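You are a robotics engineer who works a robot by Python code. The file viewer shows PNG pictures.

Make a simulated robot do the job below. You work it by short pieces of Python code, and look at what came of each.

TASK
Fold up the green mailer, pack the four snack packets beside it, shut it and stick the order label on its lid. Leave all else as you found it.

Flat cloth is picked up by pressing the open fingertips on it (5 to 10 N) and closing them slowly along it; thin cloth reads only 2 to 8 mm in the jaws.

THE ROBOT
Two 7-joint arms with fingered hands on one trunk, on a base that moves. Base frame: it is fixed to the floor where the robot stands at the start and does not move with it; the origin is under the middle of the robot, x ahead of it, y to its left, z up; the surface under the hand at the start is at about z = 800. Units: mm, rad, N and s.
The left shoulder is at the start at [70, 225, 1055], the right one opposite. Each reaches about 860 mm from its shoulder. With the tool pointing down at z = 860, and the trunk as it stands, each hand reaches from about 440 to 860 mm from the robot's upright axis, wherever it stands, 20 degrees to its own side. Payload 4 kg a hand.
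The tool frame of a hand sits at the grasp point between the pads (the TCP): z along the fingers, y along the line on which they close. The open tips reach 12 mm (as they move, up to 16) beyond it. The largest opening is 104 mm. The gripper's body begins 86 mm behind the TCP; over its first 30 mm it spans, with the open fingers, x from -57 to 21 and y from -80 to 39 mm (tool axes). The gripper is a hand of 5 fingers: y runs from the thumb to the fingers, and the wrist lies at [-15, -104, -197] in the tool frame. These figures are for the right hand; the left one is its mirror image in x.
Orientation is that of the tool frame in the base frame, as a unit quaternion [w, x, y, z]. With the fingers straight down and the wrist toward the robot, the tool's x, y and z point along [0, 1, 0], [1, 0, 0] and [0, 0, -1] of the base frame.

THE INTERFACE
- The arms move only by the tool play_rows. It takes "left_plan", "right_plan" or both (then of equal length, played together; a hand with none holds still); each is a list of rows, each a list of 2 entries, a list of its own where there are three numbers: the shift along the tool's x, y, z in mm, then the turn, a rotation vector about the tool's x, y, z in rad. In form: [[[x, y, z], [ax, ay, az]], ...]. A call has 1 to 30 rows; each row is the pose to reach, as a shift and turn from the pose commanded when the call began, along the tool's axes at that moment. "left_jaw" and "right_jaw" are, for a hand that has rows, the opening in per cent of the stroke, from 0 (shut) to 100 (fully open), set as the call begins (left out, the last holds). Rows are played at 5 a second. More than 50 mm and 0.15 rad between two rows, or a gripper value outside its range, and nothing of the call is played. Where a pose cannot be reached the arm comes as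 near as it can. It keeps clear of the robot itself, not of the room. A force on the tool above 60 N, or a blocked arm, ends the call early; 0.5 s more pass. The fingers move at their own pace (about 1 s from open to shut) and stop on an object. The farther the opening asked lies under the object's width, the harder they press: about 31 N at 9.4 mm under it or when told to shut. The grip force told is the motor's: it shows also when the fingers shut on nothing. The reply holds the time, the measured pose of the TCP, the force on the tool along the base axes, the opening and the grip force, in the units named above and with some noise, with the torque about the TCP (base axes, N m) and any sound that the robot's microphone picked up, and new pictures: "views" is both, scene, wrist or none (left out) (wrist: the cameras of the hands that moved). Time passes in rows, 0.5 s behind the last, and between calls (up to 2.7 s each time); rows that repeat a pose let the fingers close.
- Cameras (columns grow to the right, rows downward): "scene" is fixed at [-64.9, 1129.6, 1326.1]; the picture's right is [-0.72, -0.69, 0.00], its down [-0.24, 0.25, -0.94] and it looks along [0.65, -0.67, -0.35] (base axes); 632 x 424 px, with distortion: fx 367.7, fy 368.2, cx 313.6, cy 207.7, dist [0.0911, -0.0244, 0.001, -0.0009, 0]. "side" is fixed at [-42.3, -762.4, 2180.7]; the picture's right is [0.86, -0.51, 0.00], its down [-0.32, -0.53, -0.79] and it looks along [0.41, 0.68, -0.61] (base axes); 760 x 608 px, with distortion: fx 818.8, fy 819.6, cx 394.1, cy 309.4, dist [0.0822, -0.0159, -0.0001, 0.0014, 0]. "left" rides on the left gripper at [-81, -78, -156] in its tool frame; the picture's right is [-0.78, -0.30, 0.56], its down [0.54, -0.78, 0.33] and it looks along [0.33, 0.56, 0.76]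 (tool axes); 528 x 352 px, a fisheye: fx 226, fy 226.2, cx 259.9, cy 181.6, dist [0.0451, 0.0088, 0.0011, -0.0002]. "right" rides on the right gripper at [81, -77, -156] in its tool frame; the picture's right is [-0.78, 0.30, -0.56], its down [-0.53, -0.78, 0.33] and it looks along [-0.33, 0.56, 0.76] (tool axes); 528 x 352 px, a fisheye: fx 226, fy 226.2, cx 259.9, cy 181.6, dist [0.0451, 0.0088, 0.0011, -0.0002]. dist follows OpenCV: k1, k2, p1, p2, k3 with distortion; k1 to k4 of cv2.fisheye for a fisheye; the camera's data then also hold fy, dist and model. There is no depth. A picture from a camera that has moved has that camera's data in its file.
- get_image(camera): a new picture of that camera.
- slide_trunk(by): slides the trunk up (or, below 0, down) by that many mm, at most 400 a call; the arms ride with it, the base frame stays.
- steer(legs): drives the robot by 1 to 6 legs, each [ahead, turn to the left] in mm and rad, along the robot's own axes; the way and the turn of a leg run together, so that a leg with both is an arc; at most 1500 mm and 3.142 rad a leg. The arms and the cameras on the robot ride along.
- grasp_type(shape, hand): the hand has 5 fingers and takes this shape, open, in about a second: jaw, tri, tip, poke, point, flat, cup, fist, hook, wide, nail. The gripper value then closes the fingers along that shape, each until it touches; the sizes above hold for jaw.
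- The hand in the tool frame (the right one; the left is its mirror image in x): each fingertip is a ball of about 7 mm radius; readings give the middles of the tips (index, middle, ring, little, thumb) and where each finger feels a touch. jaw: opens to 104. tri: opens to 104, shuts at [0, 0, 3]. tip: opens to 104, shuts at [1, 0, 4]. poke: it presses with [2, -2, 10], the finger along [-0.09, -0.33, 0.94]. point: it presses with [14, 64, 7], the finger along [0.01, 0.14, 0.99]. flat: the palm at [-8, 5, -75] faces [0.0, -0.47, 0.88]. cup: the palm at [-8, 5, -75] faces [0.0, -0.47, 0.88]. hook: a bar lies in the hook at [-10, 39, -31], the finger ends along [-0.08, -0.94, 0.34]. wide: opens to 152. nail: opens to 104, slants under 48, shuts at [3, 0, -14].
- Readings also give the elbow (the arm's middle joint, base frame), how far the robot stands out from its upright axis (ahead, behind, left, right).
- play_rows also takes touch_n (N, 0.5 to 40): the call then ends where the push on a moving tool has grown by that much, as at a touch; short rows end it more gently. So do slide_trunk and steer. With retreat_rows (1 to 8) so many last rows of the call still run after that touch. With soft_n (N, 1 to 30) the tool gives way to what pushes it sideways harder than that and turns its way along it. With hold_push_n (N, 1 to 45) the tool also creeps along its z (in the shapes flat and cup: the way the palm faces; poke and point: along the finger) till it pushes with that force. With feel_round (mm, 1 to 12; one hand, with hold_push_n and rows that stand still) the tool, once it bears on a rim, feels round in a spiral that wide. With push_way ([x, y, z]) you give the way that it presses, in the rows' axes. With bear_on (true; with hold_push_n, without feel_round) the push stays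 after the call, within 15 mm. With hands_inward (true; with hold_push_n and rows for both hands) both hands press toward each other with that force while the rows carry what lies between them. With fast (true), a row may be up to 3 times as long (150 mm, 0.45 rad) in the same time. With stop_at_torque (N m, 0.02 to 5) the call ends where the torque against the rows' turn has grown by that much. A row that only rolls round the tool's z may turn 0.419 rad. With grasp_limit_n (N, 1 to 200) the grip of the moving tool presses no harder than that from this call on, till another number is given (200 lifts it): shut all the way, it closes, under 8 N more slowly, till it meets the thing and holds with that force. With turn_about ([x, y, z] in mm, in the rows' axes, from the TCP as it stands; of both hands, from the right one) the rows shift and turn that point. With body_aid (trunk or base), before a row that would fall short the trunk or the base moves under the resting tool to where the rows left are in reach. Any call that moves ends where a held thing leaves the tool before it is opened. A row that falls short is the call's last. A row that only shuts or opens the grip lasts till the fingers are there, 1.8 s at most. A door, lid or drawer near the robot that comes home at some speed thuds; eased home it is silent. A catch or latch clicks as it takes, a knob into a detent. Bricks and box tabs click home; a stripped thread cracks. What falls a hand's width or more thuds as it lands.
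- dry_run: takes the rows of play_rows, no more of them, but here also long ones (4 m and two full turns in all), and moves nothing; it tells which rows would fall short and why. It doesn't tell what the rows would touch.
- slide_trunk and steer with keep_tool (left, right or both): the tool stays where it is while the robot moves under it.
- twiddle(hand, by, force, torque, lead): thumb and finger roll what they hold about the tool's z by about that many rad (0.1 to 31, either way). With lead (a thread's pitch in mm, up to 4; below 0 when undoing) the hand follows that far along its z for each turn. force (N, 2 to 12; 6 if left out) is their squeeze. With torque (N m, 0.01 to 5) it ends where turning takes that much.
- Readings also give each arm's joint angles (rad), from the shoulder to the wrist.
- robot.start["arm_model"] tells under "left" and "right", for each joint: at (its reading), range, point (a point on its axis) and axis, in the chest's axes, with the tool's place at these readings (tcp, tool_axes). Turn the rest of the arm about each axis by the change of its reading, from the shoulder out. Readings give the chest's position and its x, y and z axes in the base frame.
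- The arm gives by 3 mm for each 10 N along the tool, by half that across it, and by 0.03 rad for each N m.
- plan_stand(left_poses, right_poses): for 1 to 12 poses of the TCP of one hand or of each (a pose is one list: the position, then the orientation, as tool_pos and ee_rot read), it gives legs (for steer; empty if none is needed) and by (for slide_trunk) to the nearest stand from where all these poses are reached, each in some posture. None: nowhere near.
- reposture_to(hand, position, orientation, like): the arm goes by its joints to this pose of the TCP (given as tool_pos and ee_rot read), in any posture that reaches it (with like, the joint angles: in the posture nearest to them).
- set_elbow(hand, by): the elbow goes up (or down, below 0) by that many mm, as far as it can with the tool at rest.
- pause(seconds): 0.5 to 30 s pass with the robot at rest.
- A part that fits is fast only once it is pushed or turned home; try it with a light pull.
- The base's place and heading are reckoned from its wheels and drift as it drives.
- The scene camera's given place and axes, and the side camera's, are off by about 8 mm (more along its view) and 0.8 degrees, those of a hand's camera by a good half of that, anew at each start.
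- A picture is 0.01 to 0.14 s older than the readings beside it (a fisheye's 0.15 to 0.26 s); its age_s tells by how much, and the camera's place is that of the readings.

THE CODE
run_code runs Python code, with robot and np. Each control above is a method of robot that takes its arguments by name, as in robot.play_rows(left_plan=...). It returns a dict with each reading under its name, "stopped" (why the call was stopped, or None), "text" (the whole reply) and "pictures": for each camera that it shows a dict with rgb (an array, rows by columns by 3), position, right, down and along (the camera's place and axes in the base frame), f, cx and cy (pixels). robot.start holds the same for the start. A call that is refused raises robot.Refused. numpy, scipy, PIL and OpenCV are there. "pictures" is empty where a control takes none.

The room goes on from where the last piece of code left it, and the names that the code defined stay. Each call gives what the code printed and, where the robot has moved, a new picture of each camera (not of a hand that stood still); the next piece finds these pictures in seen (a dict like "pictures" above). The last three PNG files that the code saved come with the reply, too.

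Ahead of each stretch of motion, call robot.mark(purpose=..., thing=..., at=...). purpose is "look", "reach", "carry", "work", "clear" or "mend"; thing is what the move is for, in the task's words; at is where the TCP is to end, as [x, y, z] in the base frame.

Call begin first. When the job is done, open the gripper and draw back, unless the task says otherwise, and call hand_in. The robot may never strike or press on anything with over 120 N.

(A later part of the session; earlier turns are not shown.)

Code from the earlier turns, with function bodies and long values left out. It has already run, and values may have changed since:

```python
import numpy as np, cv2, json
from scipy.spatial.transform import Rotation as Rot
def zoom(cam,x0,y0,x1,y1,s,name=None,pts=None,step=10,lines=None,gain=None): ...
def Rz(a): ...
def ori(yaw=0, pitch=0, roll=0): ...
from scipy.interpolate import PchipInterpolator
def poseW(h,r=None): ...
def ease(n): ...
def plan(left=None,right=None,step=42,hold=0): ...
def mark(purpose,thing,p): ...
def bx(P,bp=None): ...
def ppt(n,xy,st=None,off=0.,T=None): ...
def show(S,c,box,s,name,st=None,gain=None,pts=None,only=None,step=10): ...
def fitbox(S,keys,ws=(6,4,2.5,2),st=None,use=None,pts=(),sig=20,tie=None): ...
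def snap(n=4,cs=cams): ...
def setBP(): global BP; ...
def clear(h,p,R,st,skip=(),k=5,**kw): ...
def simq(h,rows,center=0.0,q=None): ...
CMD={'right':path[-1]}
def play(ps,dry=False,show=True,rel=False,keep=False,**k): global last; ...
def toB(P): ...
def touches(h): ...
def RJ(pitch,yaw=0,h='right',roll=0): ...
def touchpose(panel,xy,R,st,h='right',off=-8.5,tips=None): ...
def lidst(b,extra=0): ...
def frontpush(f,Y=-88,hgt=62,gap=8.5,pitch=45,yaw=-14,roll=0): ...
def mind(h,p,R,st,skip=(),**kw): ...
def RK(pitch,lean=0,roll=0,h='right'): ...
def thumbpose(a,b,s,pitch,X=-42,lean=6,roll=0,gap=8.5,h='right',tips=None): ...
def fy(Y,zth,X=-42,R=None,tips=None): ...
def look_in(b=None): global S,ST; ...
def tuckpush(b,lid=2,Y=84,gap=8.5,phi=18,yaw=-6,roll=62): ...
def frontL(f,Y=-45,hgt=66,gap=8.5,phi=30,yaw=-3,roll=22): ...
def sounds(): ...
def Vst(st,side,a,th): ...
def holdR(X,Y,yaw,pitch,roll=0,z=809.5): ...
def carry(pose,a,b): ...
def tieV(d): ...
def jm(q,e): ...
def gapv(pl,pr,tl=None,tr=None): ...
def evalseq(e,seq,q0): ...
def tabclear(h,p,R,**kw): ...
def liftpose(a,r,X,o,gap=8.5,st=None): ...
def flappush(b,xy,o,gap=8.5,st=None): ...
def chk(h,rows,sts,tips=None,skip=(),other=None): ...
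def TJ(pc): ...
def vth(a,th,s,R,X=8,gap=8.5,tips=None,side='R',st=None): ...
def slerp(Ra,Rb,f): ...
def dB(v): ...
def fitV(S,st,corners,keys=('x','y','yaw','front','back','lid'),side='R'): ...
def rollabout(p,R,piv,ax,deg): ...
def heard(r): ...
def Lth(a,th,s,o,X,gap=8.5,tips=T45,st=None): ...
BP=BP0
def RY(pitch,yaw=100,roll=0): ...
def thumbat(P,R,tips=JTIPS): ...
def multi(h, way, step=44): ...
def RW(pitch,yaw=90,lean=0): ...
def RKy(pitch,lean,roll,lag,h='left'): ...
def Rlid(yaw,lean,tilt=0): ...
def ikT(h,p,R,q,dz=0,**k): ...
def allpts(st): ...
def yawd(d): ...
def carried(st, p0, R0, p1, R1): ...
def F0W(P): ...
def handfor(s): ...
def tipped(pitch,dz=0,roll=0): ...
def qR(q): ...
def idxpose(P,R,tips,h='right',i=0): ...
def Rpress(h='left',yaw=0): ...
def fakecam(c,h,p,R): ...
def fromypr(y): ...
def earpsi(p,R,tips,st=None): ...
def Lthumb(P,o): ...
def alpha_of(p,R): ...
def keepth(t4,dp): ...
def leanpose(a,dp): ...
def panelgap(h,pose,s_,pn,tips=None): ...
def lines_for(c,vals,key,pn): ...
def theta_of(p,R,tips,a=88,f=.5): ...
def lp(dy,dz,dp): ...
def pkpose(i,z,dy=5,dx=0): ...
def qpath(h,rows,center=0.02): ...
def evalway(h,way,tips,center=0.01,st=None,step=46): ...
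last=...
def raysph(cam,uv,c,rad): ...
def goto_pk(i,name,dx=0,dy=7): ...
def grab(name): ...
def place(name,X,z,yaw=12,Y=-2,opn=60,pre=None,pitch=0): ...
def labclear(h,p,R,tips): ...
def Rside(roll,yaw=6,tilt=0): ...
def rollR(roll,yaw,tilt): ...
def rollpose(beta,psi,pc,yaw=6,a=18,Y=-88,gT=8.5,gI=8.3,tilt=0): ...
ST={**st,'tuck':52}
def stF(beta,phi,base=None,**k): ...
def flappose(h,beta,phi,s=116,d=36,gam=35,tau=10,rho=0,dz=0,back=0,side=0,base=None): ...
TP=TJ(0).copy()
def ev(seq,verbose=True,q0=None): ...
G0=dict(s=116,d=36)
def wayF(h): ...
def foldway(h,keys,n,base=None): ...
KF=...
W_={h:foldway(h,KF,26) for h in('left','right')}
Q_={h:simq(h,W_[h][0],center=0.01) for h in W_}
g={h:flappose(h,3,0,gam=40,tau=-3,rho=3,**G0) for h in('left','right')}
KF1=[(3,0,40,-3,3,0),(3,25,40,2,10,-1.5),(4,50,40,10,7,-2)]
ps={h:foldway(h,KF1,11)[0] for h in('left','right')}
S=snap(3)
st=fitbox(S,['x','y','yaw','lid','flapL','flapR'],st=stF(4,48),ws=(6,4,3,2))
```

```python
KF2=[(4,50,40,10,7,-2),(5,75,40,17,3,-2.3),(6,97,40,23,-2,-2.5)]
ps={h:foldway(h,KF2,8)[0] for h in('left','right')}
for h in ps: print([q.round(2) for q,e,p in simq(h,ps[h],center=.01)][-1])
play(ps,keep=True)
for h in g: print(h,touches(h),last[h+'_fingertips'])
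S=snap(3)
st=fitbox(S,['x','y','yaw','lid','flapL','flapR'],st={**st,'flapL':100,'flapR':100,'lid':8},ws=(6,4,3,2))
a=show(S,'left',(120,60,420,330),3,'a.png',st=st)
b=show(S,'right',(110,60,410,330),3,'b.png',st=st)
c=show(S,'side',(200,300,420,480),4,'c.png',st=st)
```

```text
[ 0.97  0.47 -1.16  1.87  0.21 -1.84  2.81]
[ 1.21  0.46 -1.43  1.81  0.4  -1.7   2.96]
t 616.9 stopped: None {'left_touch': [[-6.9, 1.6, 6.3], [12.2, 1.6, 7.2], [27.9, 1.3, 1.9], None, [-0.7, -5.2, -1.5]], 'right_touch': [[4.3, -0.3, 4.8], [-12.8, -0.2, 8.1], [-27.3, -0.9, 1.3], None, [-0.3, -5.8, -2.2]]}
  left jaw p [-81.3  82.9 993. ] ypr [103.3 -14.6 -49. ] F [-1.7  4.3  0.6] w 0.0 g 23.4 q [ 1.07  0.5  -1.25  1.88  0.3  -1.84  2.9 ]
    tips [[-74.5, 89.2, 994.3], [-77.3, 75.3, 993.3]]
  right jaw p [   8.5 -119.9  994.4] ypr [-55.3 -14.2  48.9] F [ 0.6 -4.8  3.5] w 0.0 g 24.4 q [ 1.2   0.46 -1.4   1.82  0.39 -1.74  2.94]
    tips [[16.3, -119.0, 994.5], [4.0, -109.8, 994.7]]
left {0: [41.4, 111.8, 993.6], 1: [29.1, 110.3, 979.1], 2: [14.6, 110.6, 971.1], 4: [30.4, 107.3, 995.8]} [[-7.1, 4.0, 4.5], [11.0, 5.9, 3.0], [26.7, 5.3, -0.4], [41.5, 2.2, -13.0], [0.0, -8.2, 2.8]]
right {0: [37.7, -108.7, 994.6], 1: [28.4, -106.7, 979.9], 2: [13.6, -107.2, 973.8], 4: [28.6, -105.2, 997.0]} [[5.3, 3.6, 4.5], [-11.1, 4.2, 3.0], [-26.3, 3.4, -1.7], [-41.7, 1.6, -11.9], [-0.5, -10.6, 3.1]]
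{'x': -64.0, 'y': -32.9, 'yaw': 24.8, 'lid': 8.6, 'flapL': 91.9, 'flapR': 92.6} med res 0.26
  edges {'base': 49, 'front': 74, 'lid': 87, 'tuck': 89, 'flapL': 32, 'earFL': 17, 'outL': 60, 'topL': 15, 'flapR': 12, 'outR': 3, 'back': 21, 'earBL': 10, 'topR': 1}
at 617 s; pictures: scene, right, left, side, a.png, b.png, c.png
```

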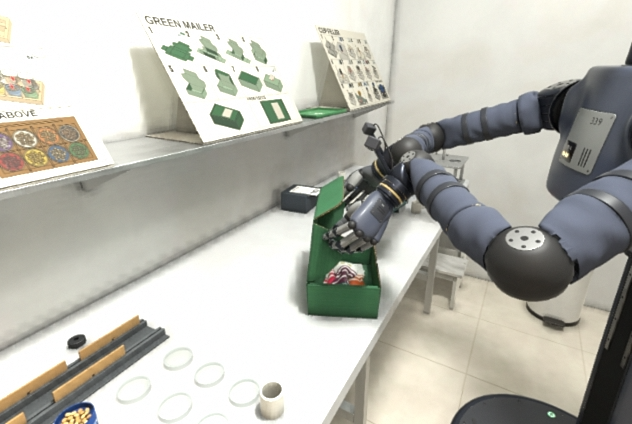

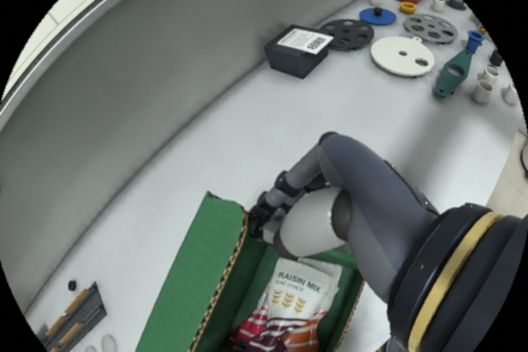

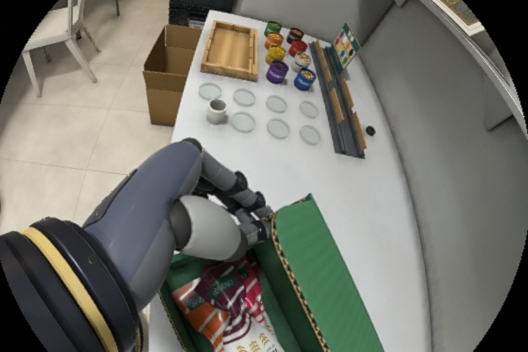

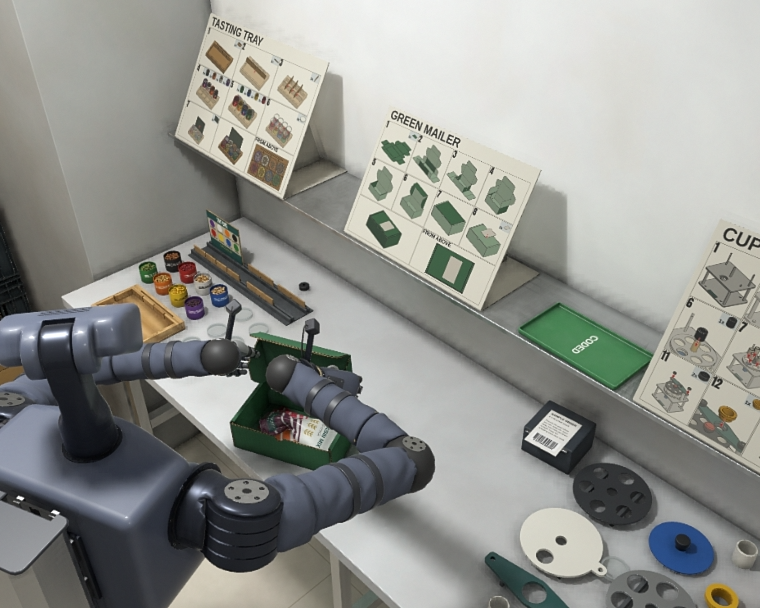

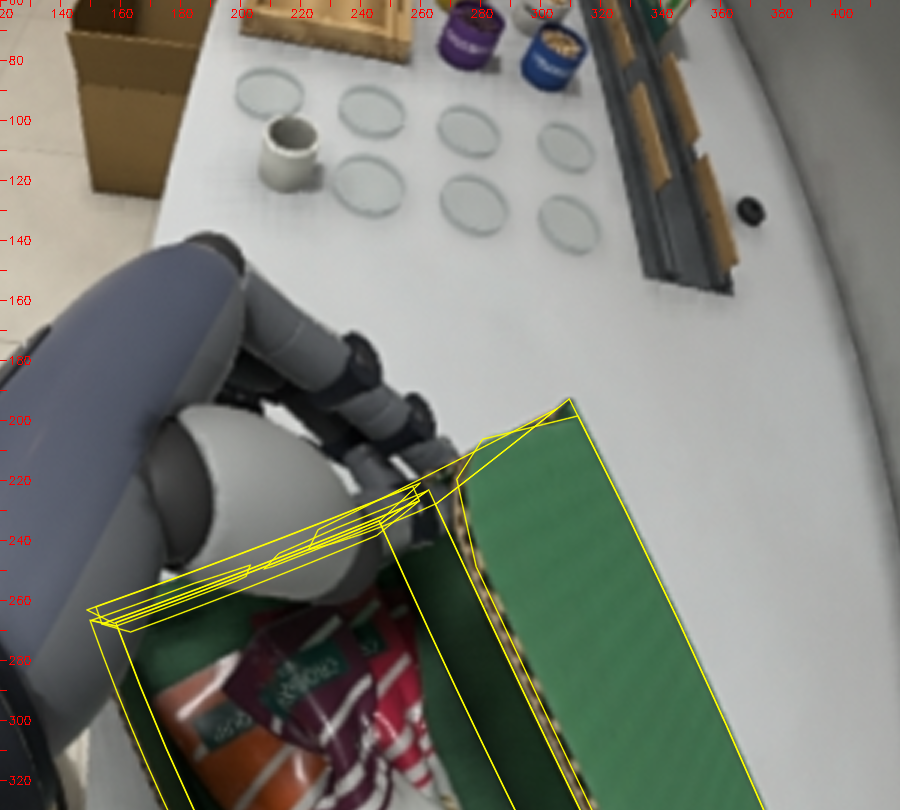

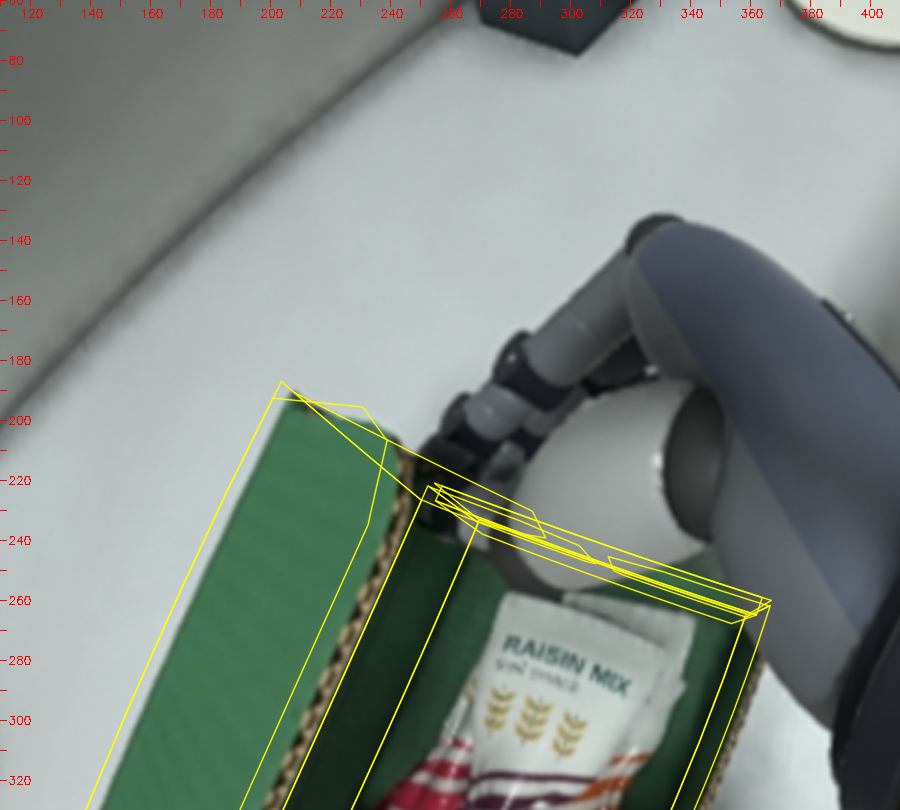

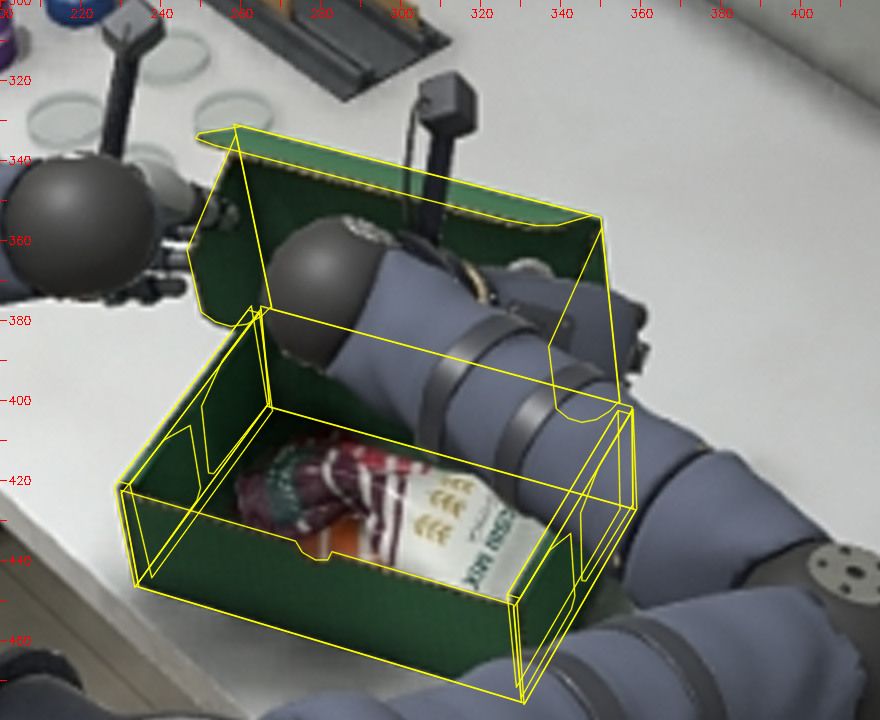

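```python
KF3=[(6,97,40,23,-2,-2.5),(9,103,40,24,-3,-3.3),(24,103,39.5,24,-3,-3.8)]
def fw(h,K,n):
    K=[list(k) for k in K]
    if h=='left':
        for k in K[1:]: k[5]-=1
    return foldway(h,K,n)[0]
ps={h:fw(h,KF3,7) for h in('left','right')}
print([round(gapv(a,b,TP,TP)) for a,b in zip(ps['left'],ps['right'])])
mark('work','green mailer: lid',flappose('right',44,101,gam=37,tau=24,rho=-3,**G0)[0])
play(ps,keep=True)
for h in g: print(h,touches(h))
S=snap(3)
st=fitbox(S,['x','y','yaw','lid','flapL','flapR'],st={**st,'flapL':98,'flapR':98,'lid':27},ws=(6,4,3,2))
a=show(S,'left',(120,60,420,330),3,'a.png',st=st)
b=show(S,'scene',(270,140,420,330),4,'b.png',st=st)
c=show(S,'side',(200,300,420,480),4,'c.png',st=st)
```

```text
[32, 15, 13, 13, 13, 14, 14]
t 618.9 stopped: None {'left_touch': [[-5.6, 1.6, 6.1], [13.1, 3.4, 7.8], [27.5, 1.5, 0.9], None, [-2.1, -4.2, -3.9]], 'right_touch': [[7.6, 0.7, 5.9], [-12.2, 1.3, 8.2], [-27.8, -0.7, 1.8], None, [0.7, -5.8, -2.9]]}
  left jaw p [-107.8   64.6  971.3] ypr [103.9 -12.6 -67.4] F [-4.2  5.2  5.8] w 0.0 g 24.1 q [ 0.76  0.44 -1.22  1.95 -0.29 -1.85  3.  ]
    tips [[-103.5, 71.4, 973.9], [-103.4, 57.4, 973.2]]
  right jaw p [ -21.3 -130.1  970.6] ypr [-55.7 -12.5  67.1] F [ 2.8 -5.3  0.1] w 0.0 g 24.0 q [ 0.83  0.43 -1.29  1.92 -0.22 -1.77  3.01]
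    tips [[-13.9, -129.9, 974.9], [-24.2, -120.6, 971.8]]
left {0: [8.3, 106.6, 973.7], 1: [2.4, 105.5, 955.8], 2: [-10.1, 103.4, 945.9], 4: [-3.1, 103.0, 975.6]}
right {0: [8.5, -107.5, 975.0], 1: [2.4, -105.0, 956.2], 2: [-10.2, -102.7, 945.1], 4: [-3.4, -102.6, 973.6]}
{'x': -61.8, 'y': -32.4, 'yaw': 24.9, 'lid': 27.0, 'flapL': 97.8, 'flapR': 103.7} med res 0.21
  edges {'base': 47, 'front': 48, 'back': 43, 'lid': 108, 'tuck': 77, 'flapL': 8, 'earFL': 17, 'outL': 51, 'topL': 7, 'flapR': 38, 'earBR': 10, 'outR': 12, 'earBL': 5}
at 619 s; pictures: scene, right, left, side, a.png, b.png, c.png
```

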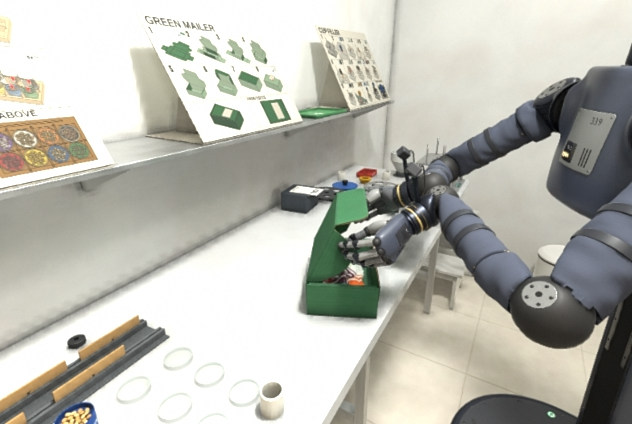

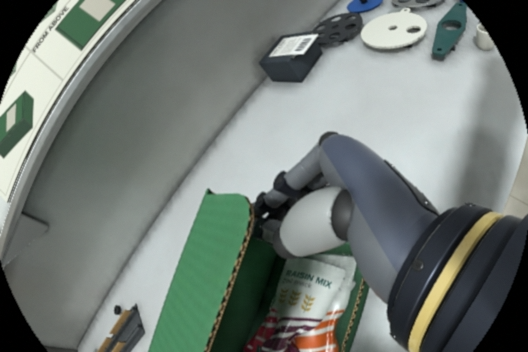

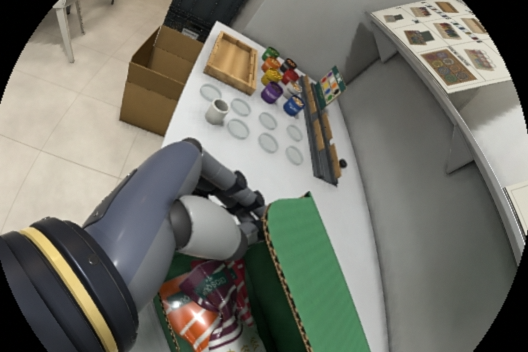

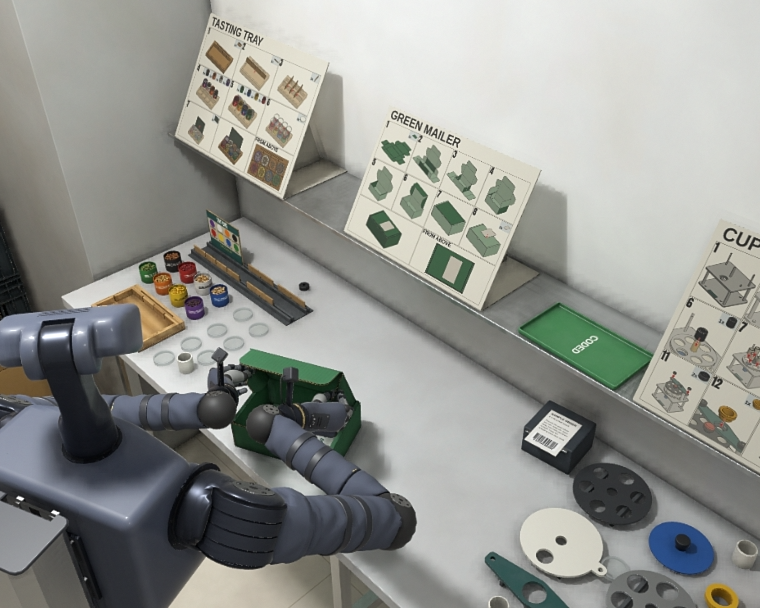

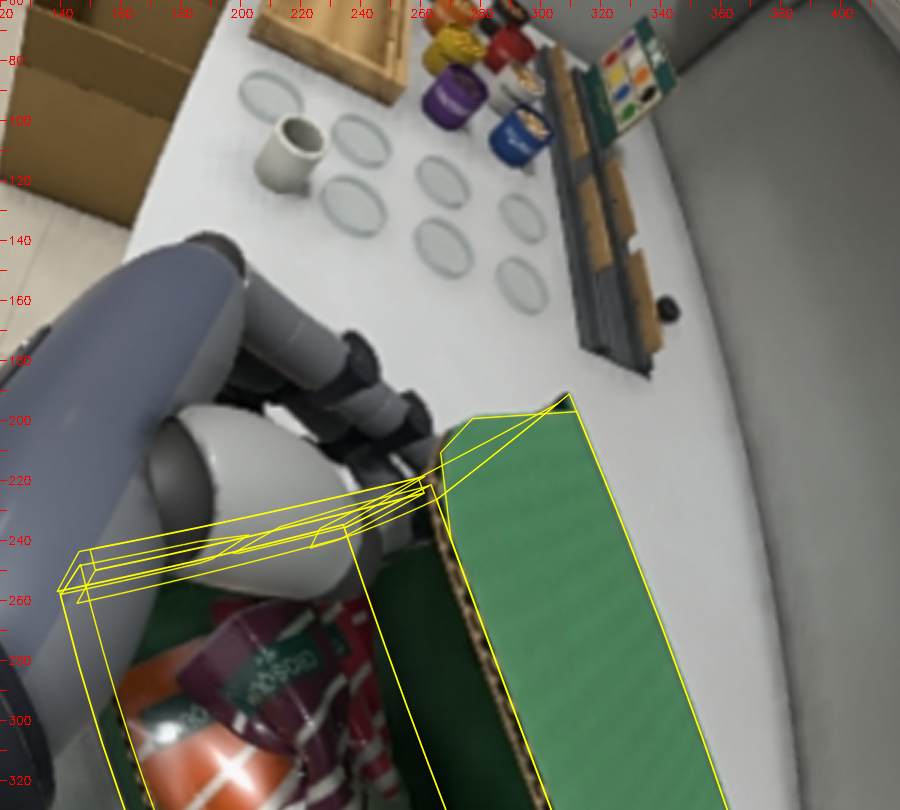

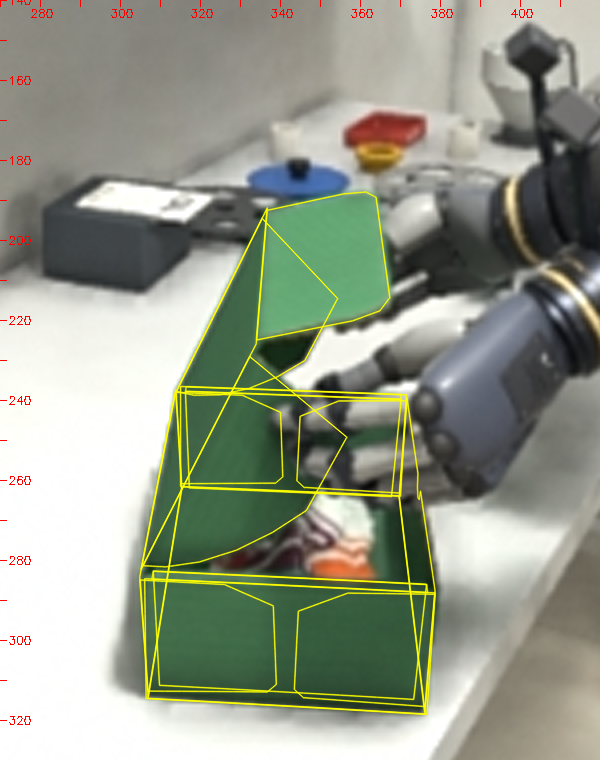

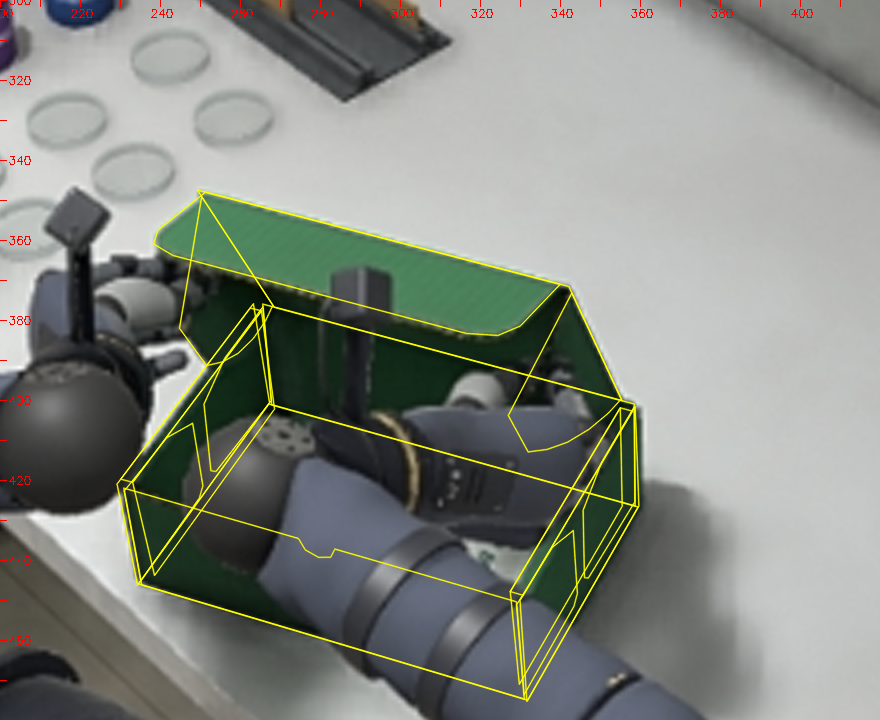

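```python
KF4=[(24,103,39.5,24,-3,-3.8),(35,102,37.5,25,-4,-3.6),(45,101,35,25,-5,-3.4)]
ps={h:fw(h,KF4,6) for h in('left','right')}
ss=foldway('right',KF4,6,base={**ST,'x':st['x'],'y':st['y'],'yaw':st['yaw']})[1]
for h in ps:
    for (p,R),(q,e,pts),s in zip(ps[h],simq(h,ps[h],center=.01),ss): print(h,q.round(2),round(e,1),clear(h,p,R,s,k=3,skip=('tip0','tip1','tip2','thtip','th')),tabclear(h,p,R))
print([round(gapv(a,b,TP,TP)) for a,b in zip(ps['left'],ps['right'])])
play(ps,dry=True,keep=True);
```

```text
left [ 0.69  0.45 -1.19  1.96 -0.36 -1.79  2.98] 0.0 tip3/flapL 9 f1/flapL 12 f0/flapL 13 (124, 233)
left [ 0.62  0.45 -1.18  1.96 -0.48 -1.73  2.99] 0.0 tip3/flapL 10 f1/flapL 12 f0/flapL 13 (115, 236)
left [ 0.54  0.45 -1.16  1.95 -0.61 -1.67  3.  ] 0.0 tip3/flapL 10 f1/flapL 12 f0/flapL 13 (106, 239)
left [ 0.44  0.43 -1.1   1.92 -0.75 -1.58  3.  ] 0.2 tip3/flapL 11 f1/flapL 12 f0/flapL 13 (96, 242)
left [ 0.32  0.4  -1.02  1.89 -0.89 -1.48  3.  ] 0.7 f3/outL 6 tip3/outL 6 f3/topL 6 (87, 244)
left [ 0.27  0.37 -0.97  1.88 -0.96 -1.42  3.  ] 0.2 f3/outL 2 tip3/outL 2 f3/topL 2 (83, 245)
right [ 0.76  0.43 -1.26  1.92 -0.3  -1.72  2.99] 0.0 f0/flapR 8 f1/flapR 8 tip3/flapR 8 (124, 441)
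right [ 0.68  0.44 -1.24  1.93 -0.43 -1.66  3.  ] 0.0 f0/flapR 8 f1/flapR 8 tip3/flapR 8 (116, 443)
right [ 0.59  0.44 -1.2   1.92 -0.56 -1.59  3.  ] 0.1 f0/flapR 8 f1/flapR 8 tip3/flapR 9 (107, 445)
right [ 0.49  0.42 -1.15  1.9  -0.7  -1.51  3.  ] 0.2 f0/flapR 8 f1/flapR 8 tip3/flapR 9 (98, 447)
right [ 0.38  0.39 -1.06  1.87 -0.85 -1.41  3.  ] 0.6 f3/topR 7 tip3/topR 7 f3/outR 7 (88, 448)
right [ 0.32  0.37 -1.02  1.85 -0.91 -1.35  3.  ] 0.1 f3/topR 3 tip3/topR 3 f3/outR 3 (84, 449)
[17, 25, 30, 34, 38, 40]
6 rows: every row is in reach
at 619 s; pictures: scene, side
```

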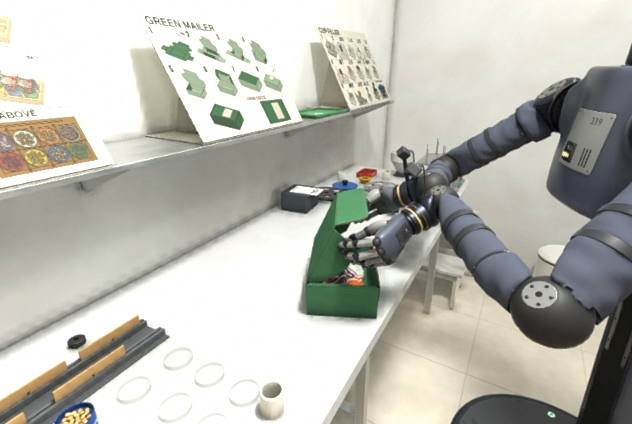

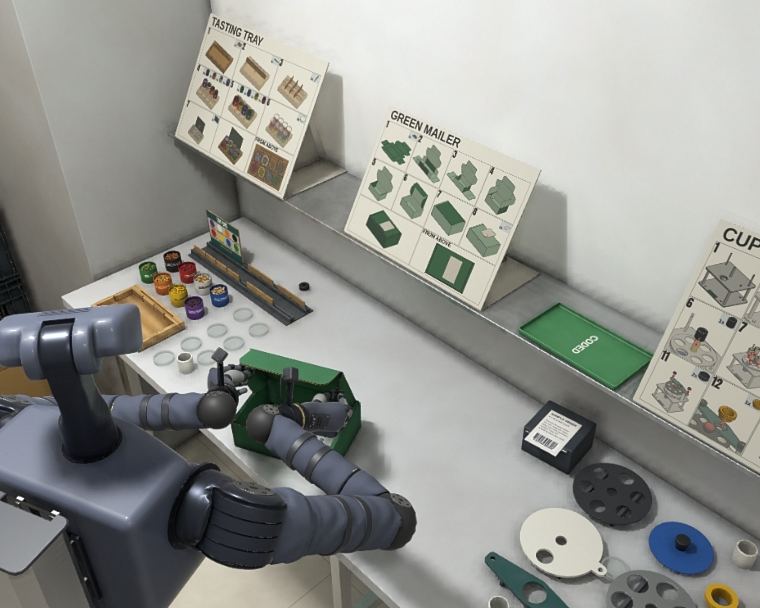

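```python
play(ps,keep=True)
for h in g: print(h,touches(h))
S=snap(3)
st=fitbox(S,['x','y','yaw','lid','flapL','flapR','tuck'],st={**st,'flapL':98,'flapR':100,'lid':48},ws=(6,4,3,2))
a=show(S,'left',(120,60,420,330),3,'a.png',st=st)
b=show(S,'scene',(270,140,420,330),4,'b.png',st=st)
c=show(S,'side',(200,300,420,480),4,'c.png',st=st)
```

```text
t 620.6 stopped: None {'left_touch': [[-6.2, 3.0, 6.2], [12.2, 2.9, 6.6], [27.4, 2.0, 2.6], None, [-0.1, -5.0, -4.2]], 'right_touch': [[7.3, 0.3, 6.2], [-12.0, 1.0, 6.6], [-27.3, -1.3, 1.4], None, [1.5, -6.6, -2.8]]}
  left jaw p [-135.2   55.6  936.6] ypr [ 97.1  -6.5 -84.3] F [-2.1  5.   4.2] w 0.0 g 24.1 q [ 0.29  0.38 -0.99  1.88 -0.95 -1.46  3.02]
    tips [[-130.3, 62.4, 941.7], [-130.9, 49.1, 937.3]]
  right jaw p [ -47.2 -143.   937.4] ypr [-49.2  -6.3  83.9] F [ 2.5 -5.7  0.5] w 0.0 g 23.1 q [ 0.35  0.39 -1.05  1.86 -0.9  -1.4   3.02]
    tips [[-41.3, -142.8, 943.7], [-50.2, -133.8, 938.7]]
left {0: [-20.9, 110.2, 941.8], 1: [-22.9, 108.5, 923.6], 2: [-28.9, 107.7, 909.0], 4: [-33.8, 105.2, 937.7]}
right {0: [-22.0, -107.5, 943.9], 1: [-23.9, -106.6, 924.7], 2: [-31.6, -104.8, 910.4], 4: [-33.3, -103.2, 939.9]}
{'x': -62.8, 'y': -31.8, 'yaw': 24.5, 'lid': 47.1, 'flapL': 90.7, 'flapR': 100.0, 'tuck': 50.0} med res 0.27
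  edges {'base': 60, 'front': 54, 'back': 67, 'lid': 107, 'tuck': 73, 'flapL': 19, 'earFL': 17, 'outL': 43, 'flapR': 35, 'earBR': 7, 'outR': 17, 'earBL': 4, 'earFR': 2}
at 621 s; pictures: scene, right, left, side, a.png, b.png, c.png
```

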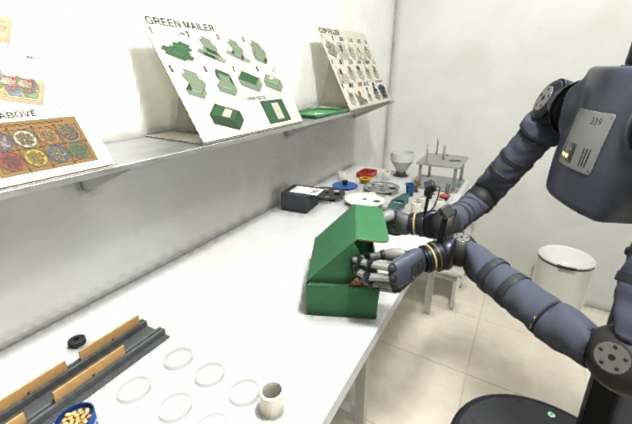

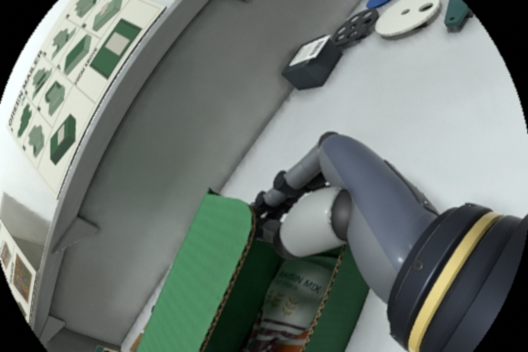

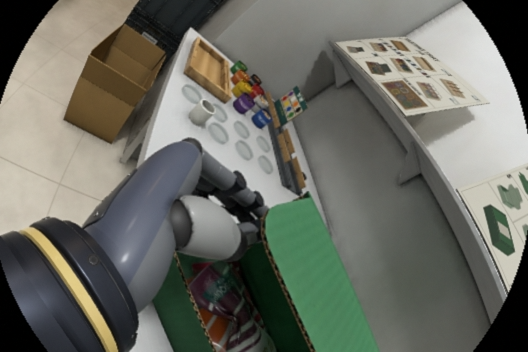

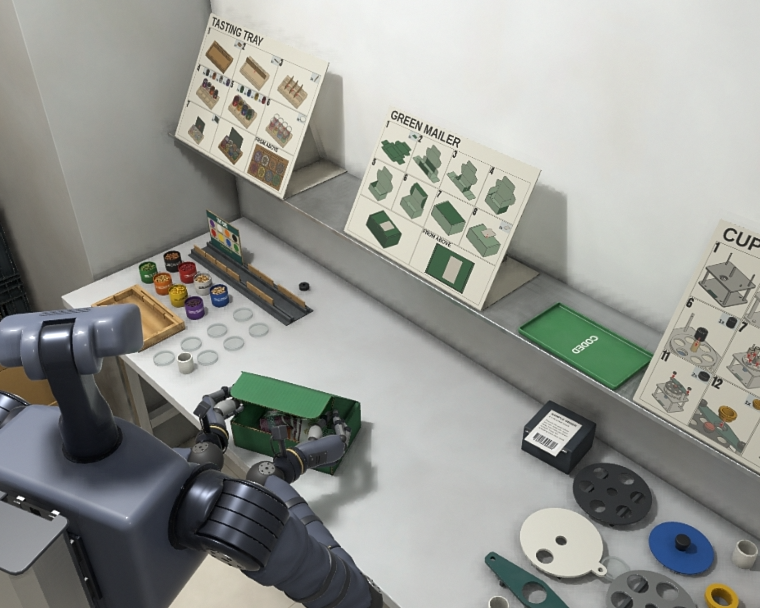

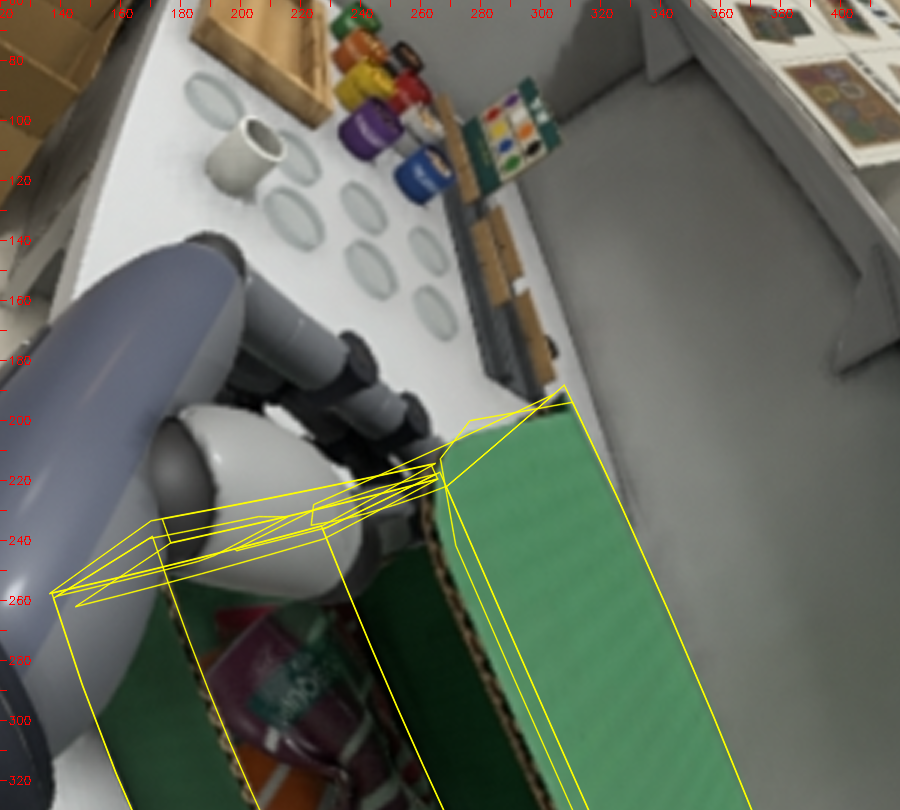

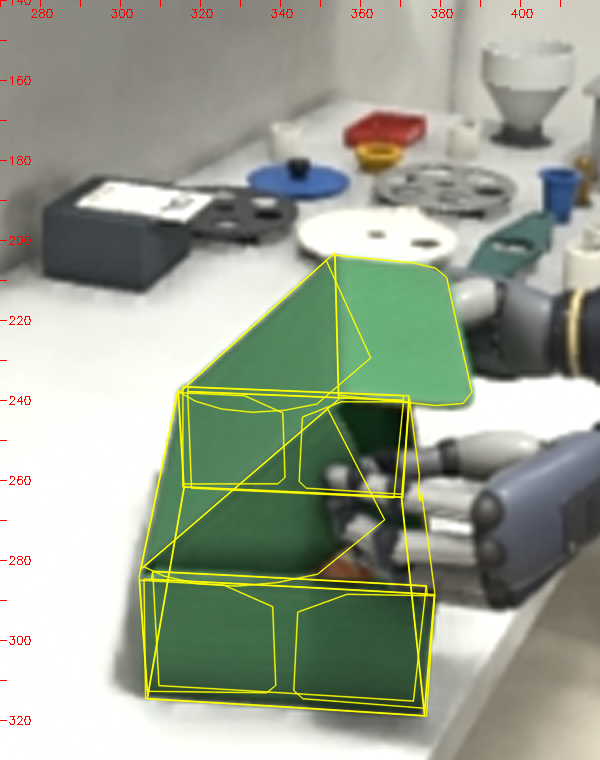

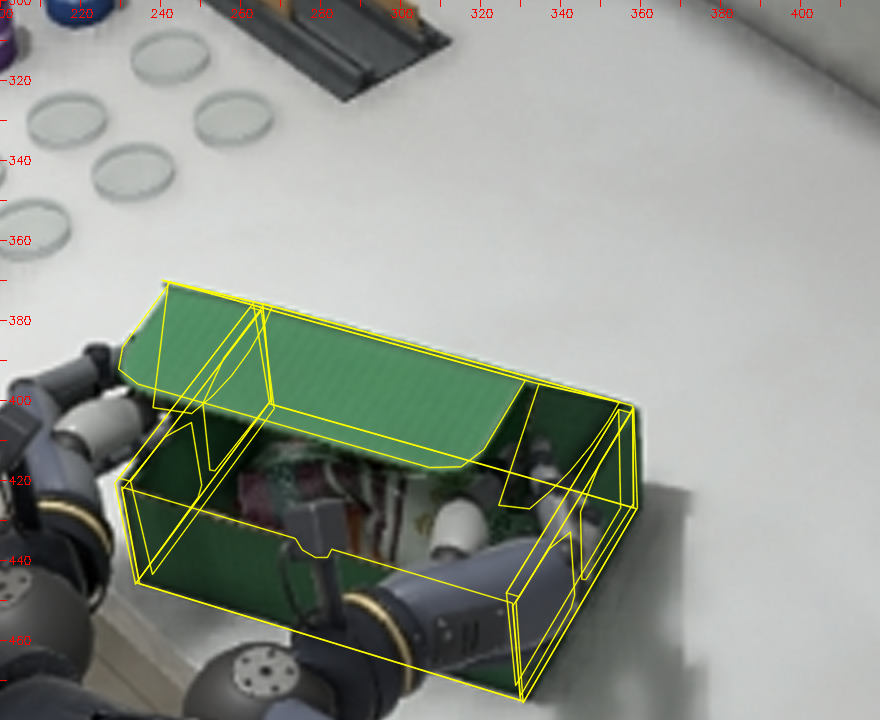

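```python
S=snap(6)
zoom(S['scene'],295,195,400,320,7,'a.png',gain=1.5,step=0)
zoom(S['side'],310,380,380,470,9,'b.png',gain=1.8,step=0)
zoom(S['side'],210,355,300,450,9,'c.png',gain=1.8,step=0);
```

```text
at 621 s; pictures: a.png, b.png, c.png
```

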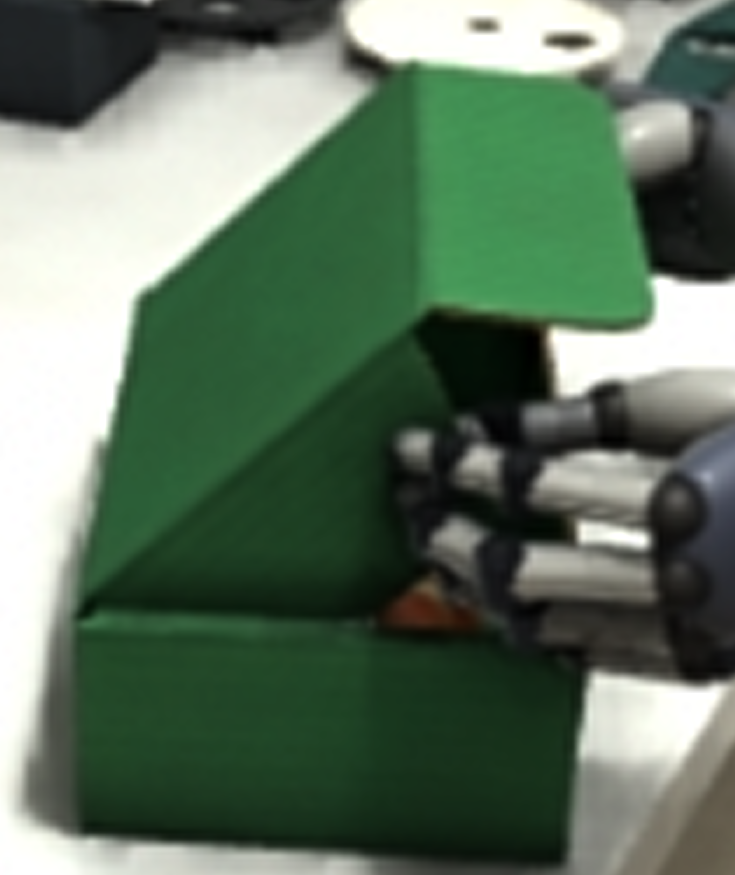

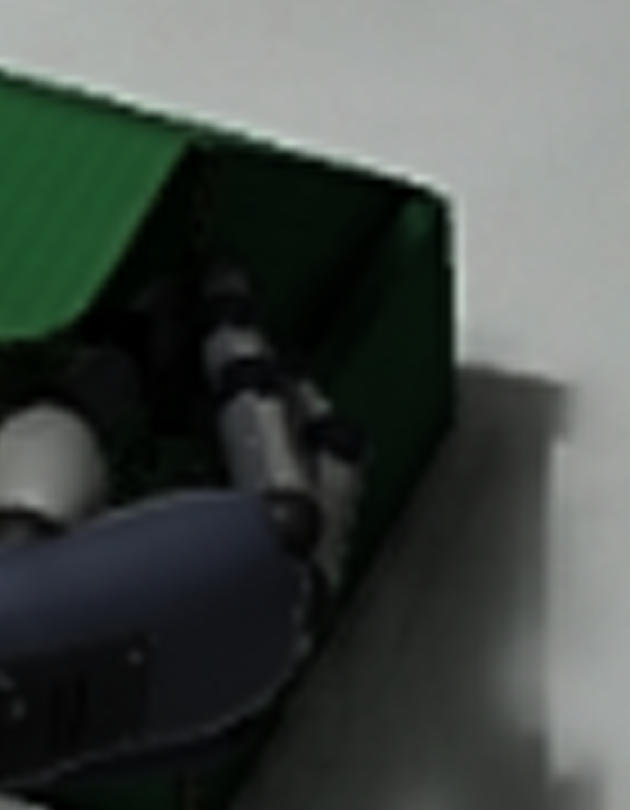

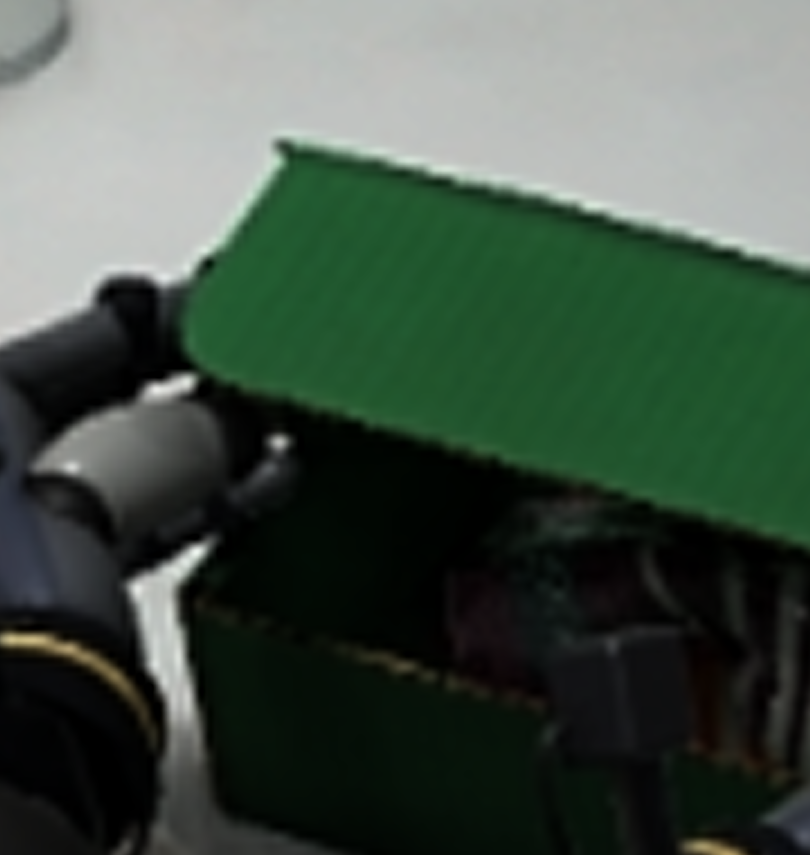

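```python
ST.update({k:float(st[k]) for k in('x','y','yaw','lid')});ST.update(flapL=92,flapR=96,tuck=51);setBP()
def RB(yaw,pitch,roll=0): return Rz(BP[2])@ori(yaw,pitch,roll)
def tipsOf(h,t): return np.array(t,float)*([-1,1,1] if h=='left' else 1)
def lidtouch(h,beta,s,Y,R,tips,k=4,gap=0.,base=None):
    stt=stF(beta,92,base);return ppt('lid',(155.5+s,Y),stt,off=-(7.8+gap))-R@tipsOf(h,tips)[k],R
RL=RB(8,8,-12)
pL,RL0=poseW('left')
print(np.degrees(Rot.from_matrix(RL0.T@RL).magnitude()))
Pc=lidtouch('left',44,88,62,RL,TP,gap=0)
w1=[(pL-RL0[:,2]*26+dB([0,4,3]),RL0),(pL+dB([-34,50,14]),slerp(RL0,RL,.08)),(bx([-32,168,990]),slerp(RL0,RL,.42))]
w2=[(bx([8,122,1002]),slerp(RL0,RL,.8)),(Pc[0]+dB([8,6,22]),RL),lidtouch('left',44,88,62,RL,TP,gap=5)]
rows=plan(left=w1+w2,step=42)['left'];qs=simq('left',rows,center=.01)
for (p,R),(q,e,pts) in zip(rows,qs): print(toB(p).round(0),q.round(2),round(e,1),clear('left',p,R,ST,tips=TJ(16),k=3),'hands %.0f'%gapv((p,R),poseW('right'),TJ(16),TP))
print(toB(Pc[0]),clear('left',*Pc,ST,tips=TP,k=6))
```

```text
94.18166819222614
[-48. 118. 941.] [ 0.22  0.4  -0.96  1.96 -0.99 -1.45  2.98] 0.0 thtip/flapL 5 tip1/flapL 14 tip3/outL 14 hands 49
[-64. 147. 947.] [ 0.15  0.5  -0.9   2.08 -0.95 -1.41  2.91] 0.0 thtip/flapL 27 thtip/tuck 34 th/tuck 34 hands 87
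[-61. 163. 955.] [ 0.14  0.59 -0.85  2.15 -0.84 -1.35  2.79] 0.0 thtip/flapL 40 thtip/tuck 42 th/tuck 42 hands 119
[-55. 168. 965.] [ 0.16  0.65 -0.8   2.2  -0.71 -1.31  2.64] 0.0 thtip/tuck 43 th/tuck 43 thtip/flapL 44 hands 139
[-47. 171. 975.] [ 0.2   0.7  -0.77  2.24 -0.57 -1.29  2.49] 0.0 thtip/tuck 43 th/tuck 44 thtip/flapL 45 hands 157
[-39. 170. 984.] [ 0.26  0.74 -0.75  2.26 -0.43 -1.28  2.34] 0.0 thtip/tuck 42 thtip/lid 43 thtip/flapL 44 hands 173
[-32. 168. 990.] [ 0.33  0.77 -0.75  2.26 -0.29 -1.28  2.2 ] 0.0 thtip/lid 39 thtip/tuck 41 thtip/flapL 41 hands 186
[-25. 163. 994.] [ 0.41  0.78 -0.76  2.25 -0.15 -1.28  2.06] 0.0 thtip/lid 34 thtip/flapL 36 thtip/tuck 37 hands 197
[-18. 155. 997.] [ 0.5   0.78 -0.78  2.22 -0.03 -1.3   1.93] 0.0 thtip/lid 26 thtip/flapL 28 thtip/tuck 31 hands 197
[ -10.  145. 1000.] [ 0.59  0.76 -0.8   2.18  0.09 -1.33  1.79] 0.0 thtip/lid 18 thtip/flapL 20 thtip/tuck 23 hands 191
[  -1.  134. 1001.] [ 0.69  0.73 -0.84  2.13  0.19 -1.36  1.66] 0.0 thtip/lid 11 thtip/flapL 12 thtip/tuck 15 hands 184
[   9.  121. 1002.] [ 0.78  0.68 -0.87  2.06  0.28 -1.39  1.53] 0.0 thtip/lid 11 thtip/flapL 11 thtip/tuck 14 hands 177
[ 22. 106. 998.] [ 0.87  0.62 -0.92  1.97  0.35 -1.41  1.41] 0.0 thtip/lid 17 thtip/flapL 19 thtip/tuck 19 hands 170
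[ 36.  87. 990.] [ 0.94  0.55 -0.97  1.85  0.41 -1.42  1.3 ] 0.0 thtip/lid 21 th/lid 25 th/tuck 27 hands 161
[ 41.  68. 971.] [ 0.96  0.49 -1.02  1.77  0.4  -1.41  1.26] 0.0 thtip/lid 12 th/lid 16 th/tuck 24 hands 145
[ 37.  64. 955.] [ 0.94  0.49 -1.04  1.76  0.37 -1.39  1.28] 0.0 thtip/lid -2 th/lid 2 th/tuck 13 hands 133
[ 33.34  63.64 951.9 ] thtip/lid 0 th/lid 6 tip2/lid 9 tip1/lid 10 tip0/lid 14 tip3/lid 14
at 621 s; pictures: none, as the robot has not moved
```

```python
w1=[(pL-RL0[:,2]*25+dB([0,5,3]),RL0),(pL+dB([-31,44,14]),slerp(RL0,RL,.08)),(bx([-32,160,994]),slerp(RL0,RL,.42))]
w2=[(bx([8,122,1007]),slerp(RL0,RL,.8)),(Pc[0]+dB([8,6,26]),RL),lidtouch('left',44,88,62,RL,TP,gap=6)]
rowsL=plan(left=w1+w2,step=42)['left']
print([round(mind('left',p,R,ST,tips=TJ(16))[0]) for p,R in rowsL])
n1=8
pc,Rc=CMD['left'];L1=[(pc+dB([0,3,1.5]),Rc),(pL-RL0[:,2]*8+dB([0,4,1]),RL0)]+rowsL[:n1]
pc,Rc=CMD['right'];R1=[(pc+dB([0,-2.5,-.5]),Rc)]+[(pc+dB([0,-4,-1]),Rc)]*(len(L1)-1)
mark('reach','green mailer: top of the lid',Pc[0])
play({'left':L1,'right':R1},keep=True,left_jaw=16)
print(touches('right'))
S=snap(3)
st=fitbox(S,['x','y','yaw','lid','tuck'],st=ST,ws=(5,3,2))
a=show(S,'left',(120,60,420,330),3,'a.png',st=st)
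b=show(S,'scene',(270,140,420,330),4,'b.png',st=st)
c=show(S,'side',(200,300,420,480),4,'c.png',st=st)
```

```text
[5, 24, 34, 36, 35, 34, 31, 27, 21, 15, 12, 15, 21, 24, 12, -1]
t 624.1 stopped: None {'right_touch': [[5.8, -1.8, 4.6], [-15.9, 1.0, 8.6], [-28.1, 0.2, 1.8], None, [-0.2, -5.7, 1.8]]}
  left jaw p [-149.6  101.1  999.9] ypr [ 67.2  11.5 -50.4] F [ 0.8  0.1 -0.1] w 14.6 g 0.0 q [ 0.44  0.76 -0.76  2.25 -0.14 -1.31  2.04]
    tips [[-137.2, 111.9, 1005.5], [-152.7, 86.5, 994.6]]
  right jaw p [ -47.1 -143.   935.3] ypr [-48.2  -6.2  83.8] F [-0.2 -1.3  3.3] w 0.0 g 23.8 q [ 0.33  0.38 -1.03  1.86 -0.91 -1.37  3.  ]
    tips [[-41.5, -141.8, 941.6], [-51.8, -133.4, 936.2]]
{0: [-27.1, -105.0, 940.7], 1: [-25.5, -104.9, 918.6], 2: [-33.8, -105.4, 907.3], 4: [-31.8, -101.7, 935.5]}
{'x': -71.7, 'y': -27.2, 'yaw': 27.6, 'lid': 47.5, 'tuck': 49.9} med res 0.24
  edges {'base': 72, 'front': 55, 'back': 85, 'lid': 125, 'tuck': 55, 'flapL': 21, 'earFL': 17, 'outL': 76, 'topL': 23, 'flapR': 52, 'outR': 17, 'earBL': 11, 'earBR': 5}
at 624 s; pictures: scene, left, side, a.png, b.png, c.png
```

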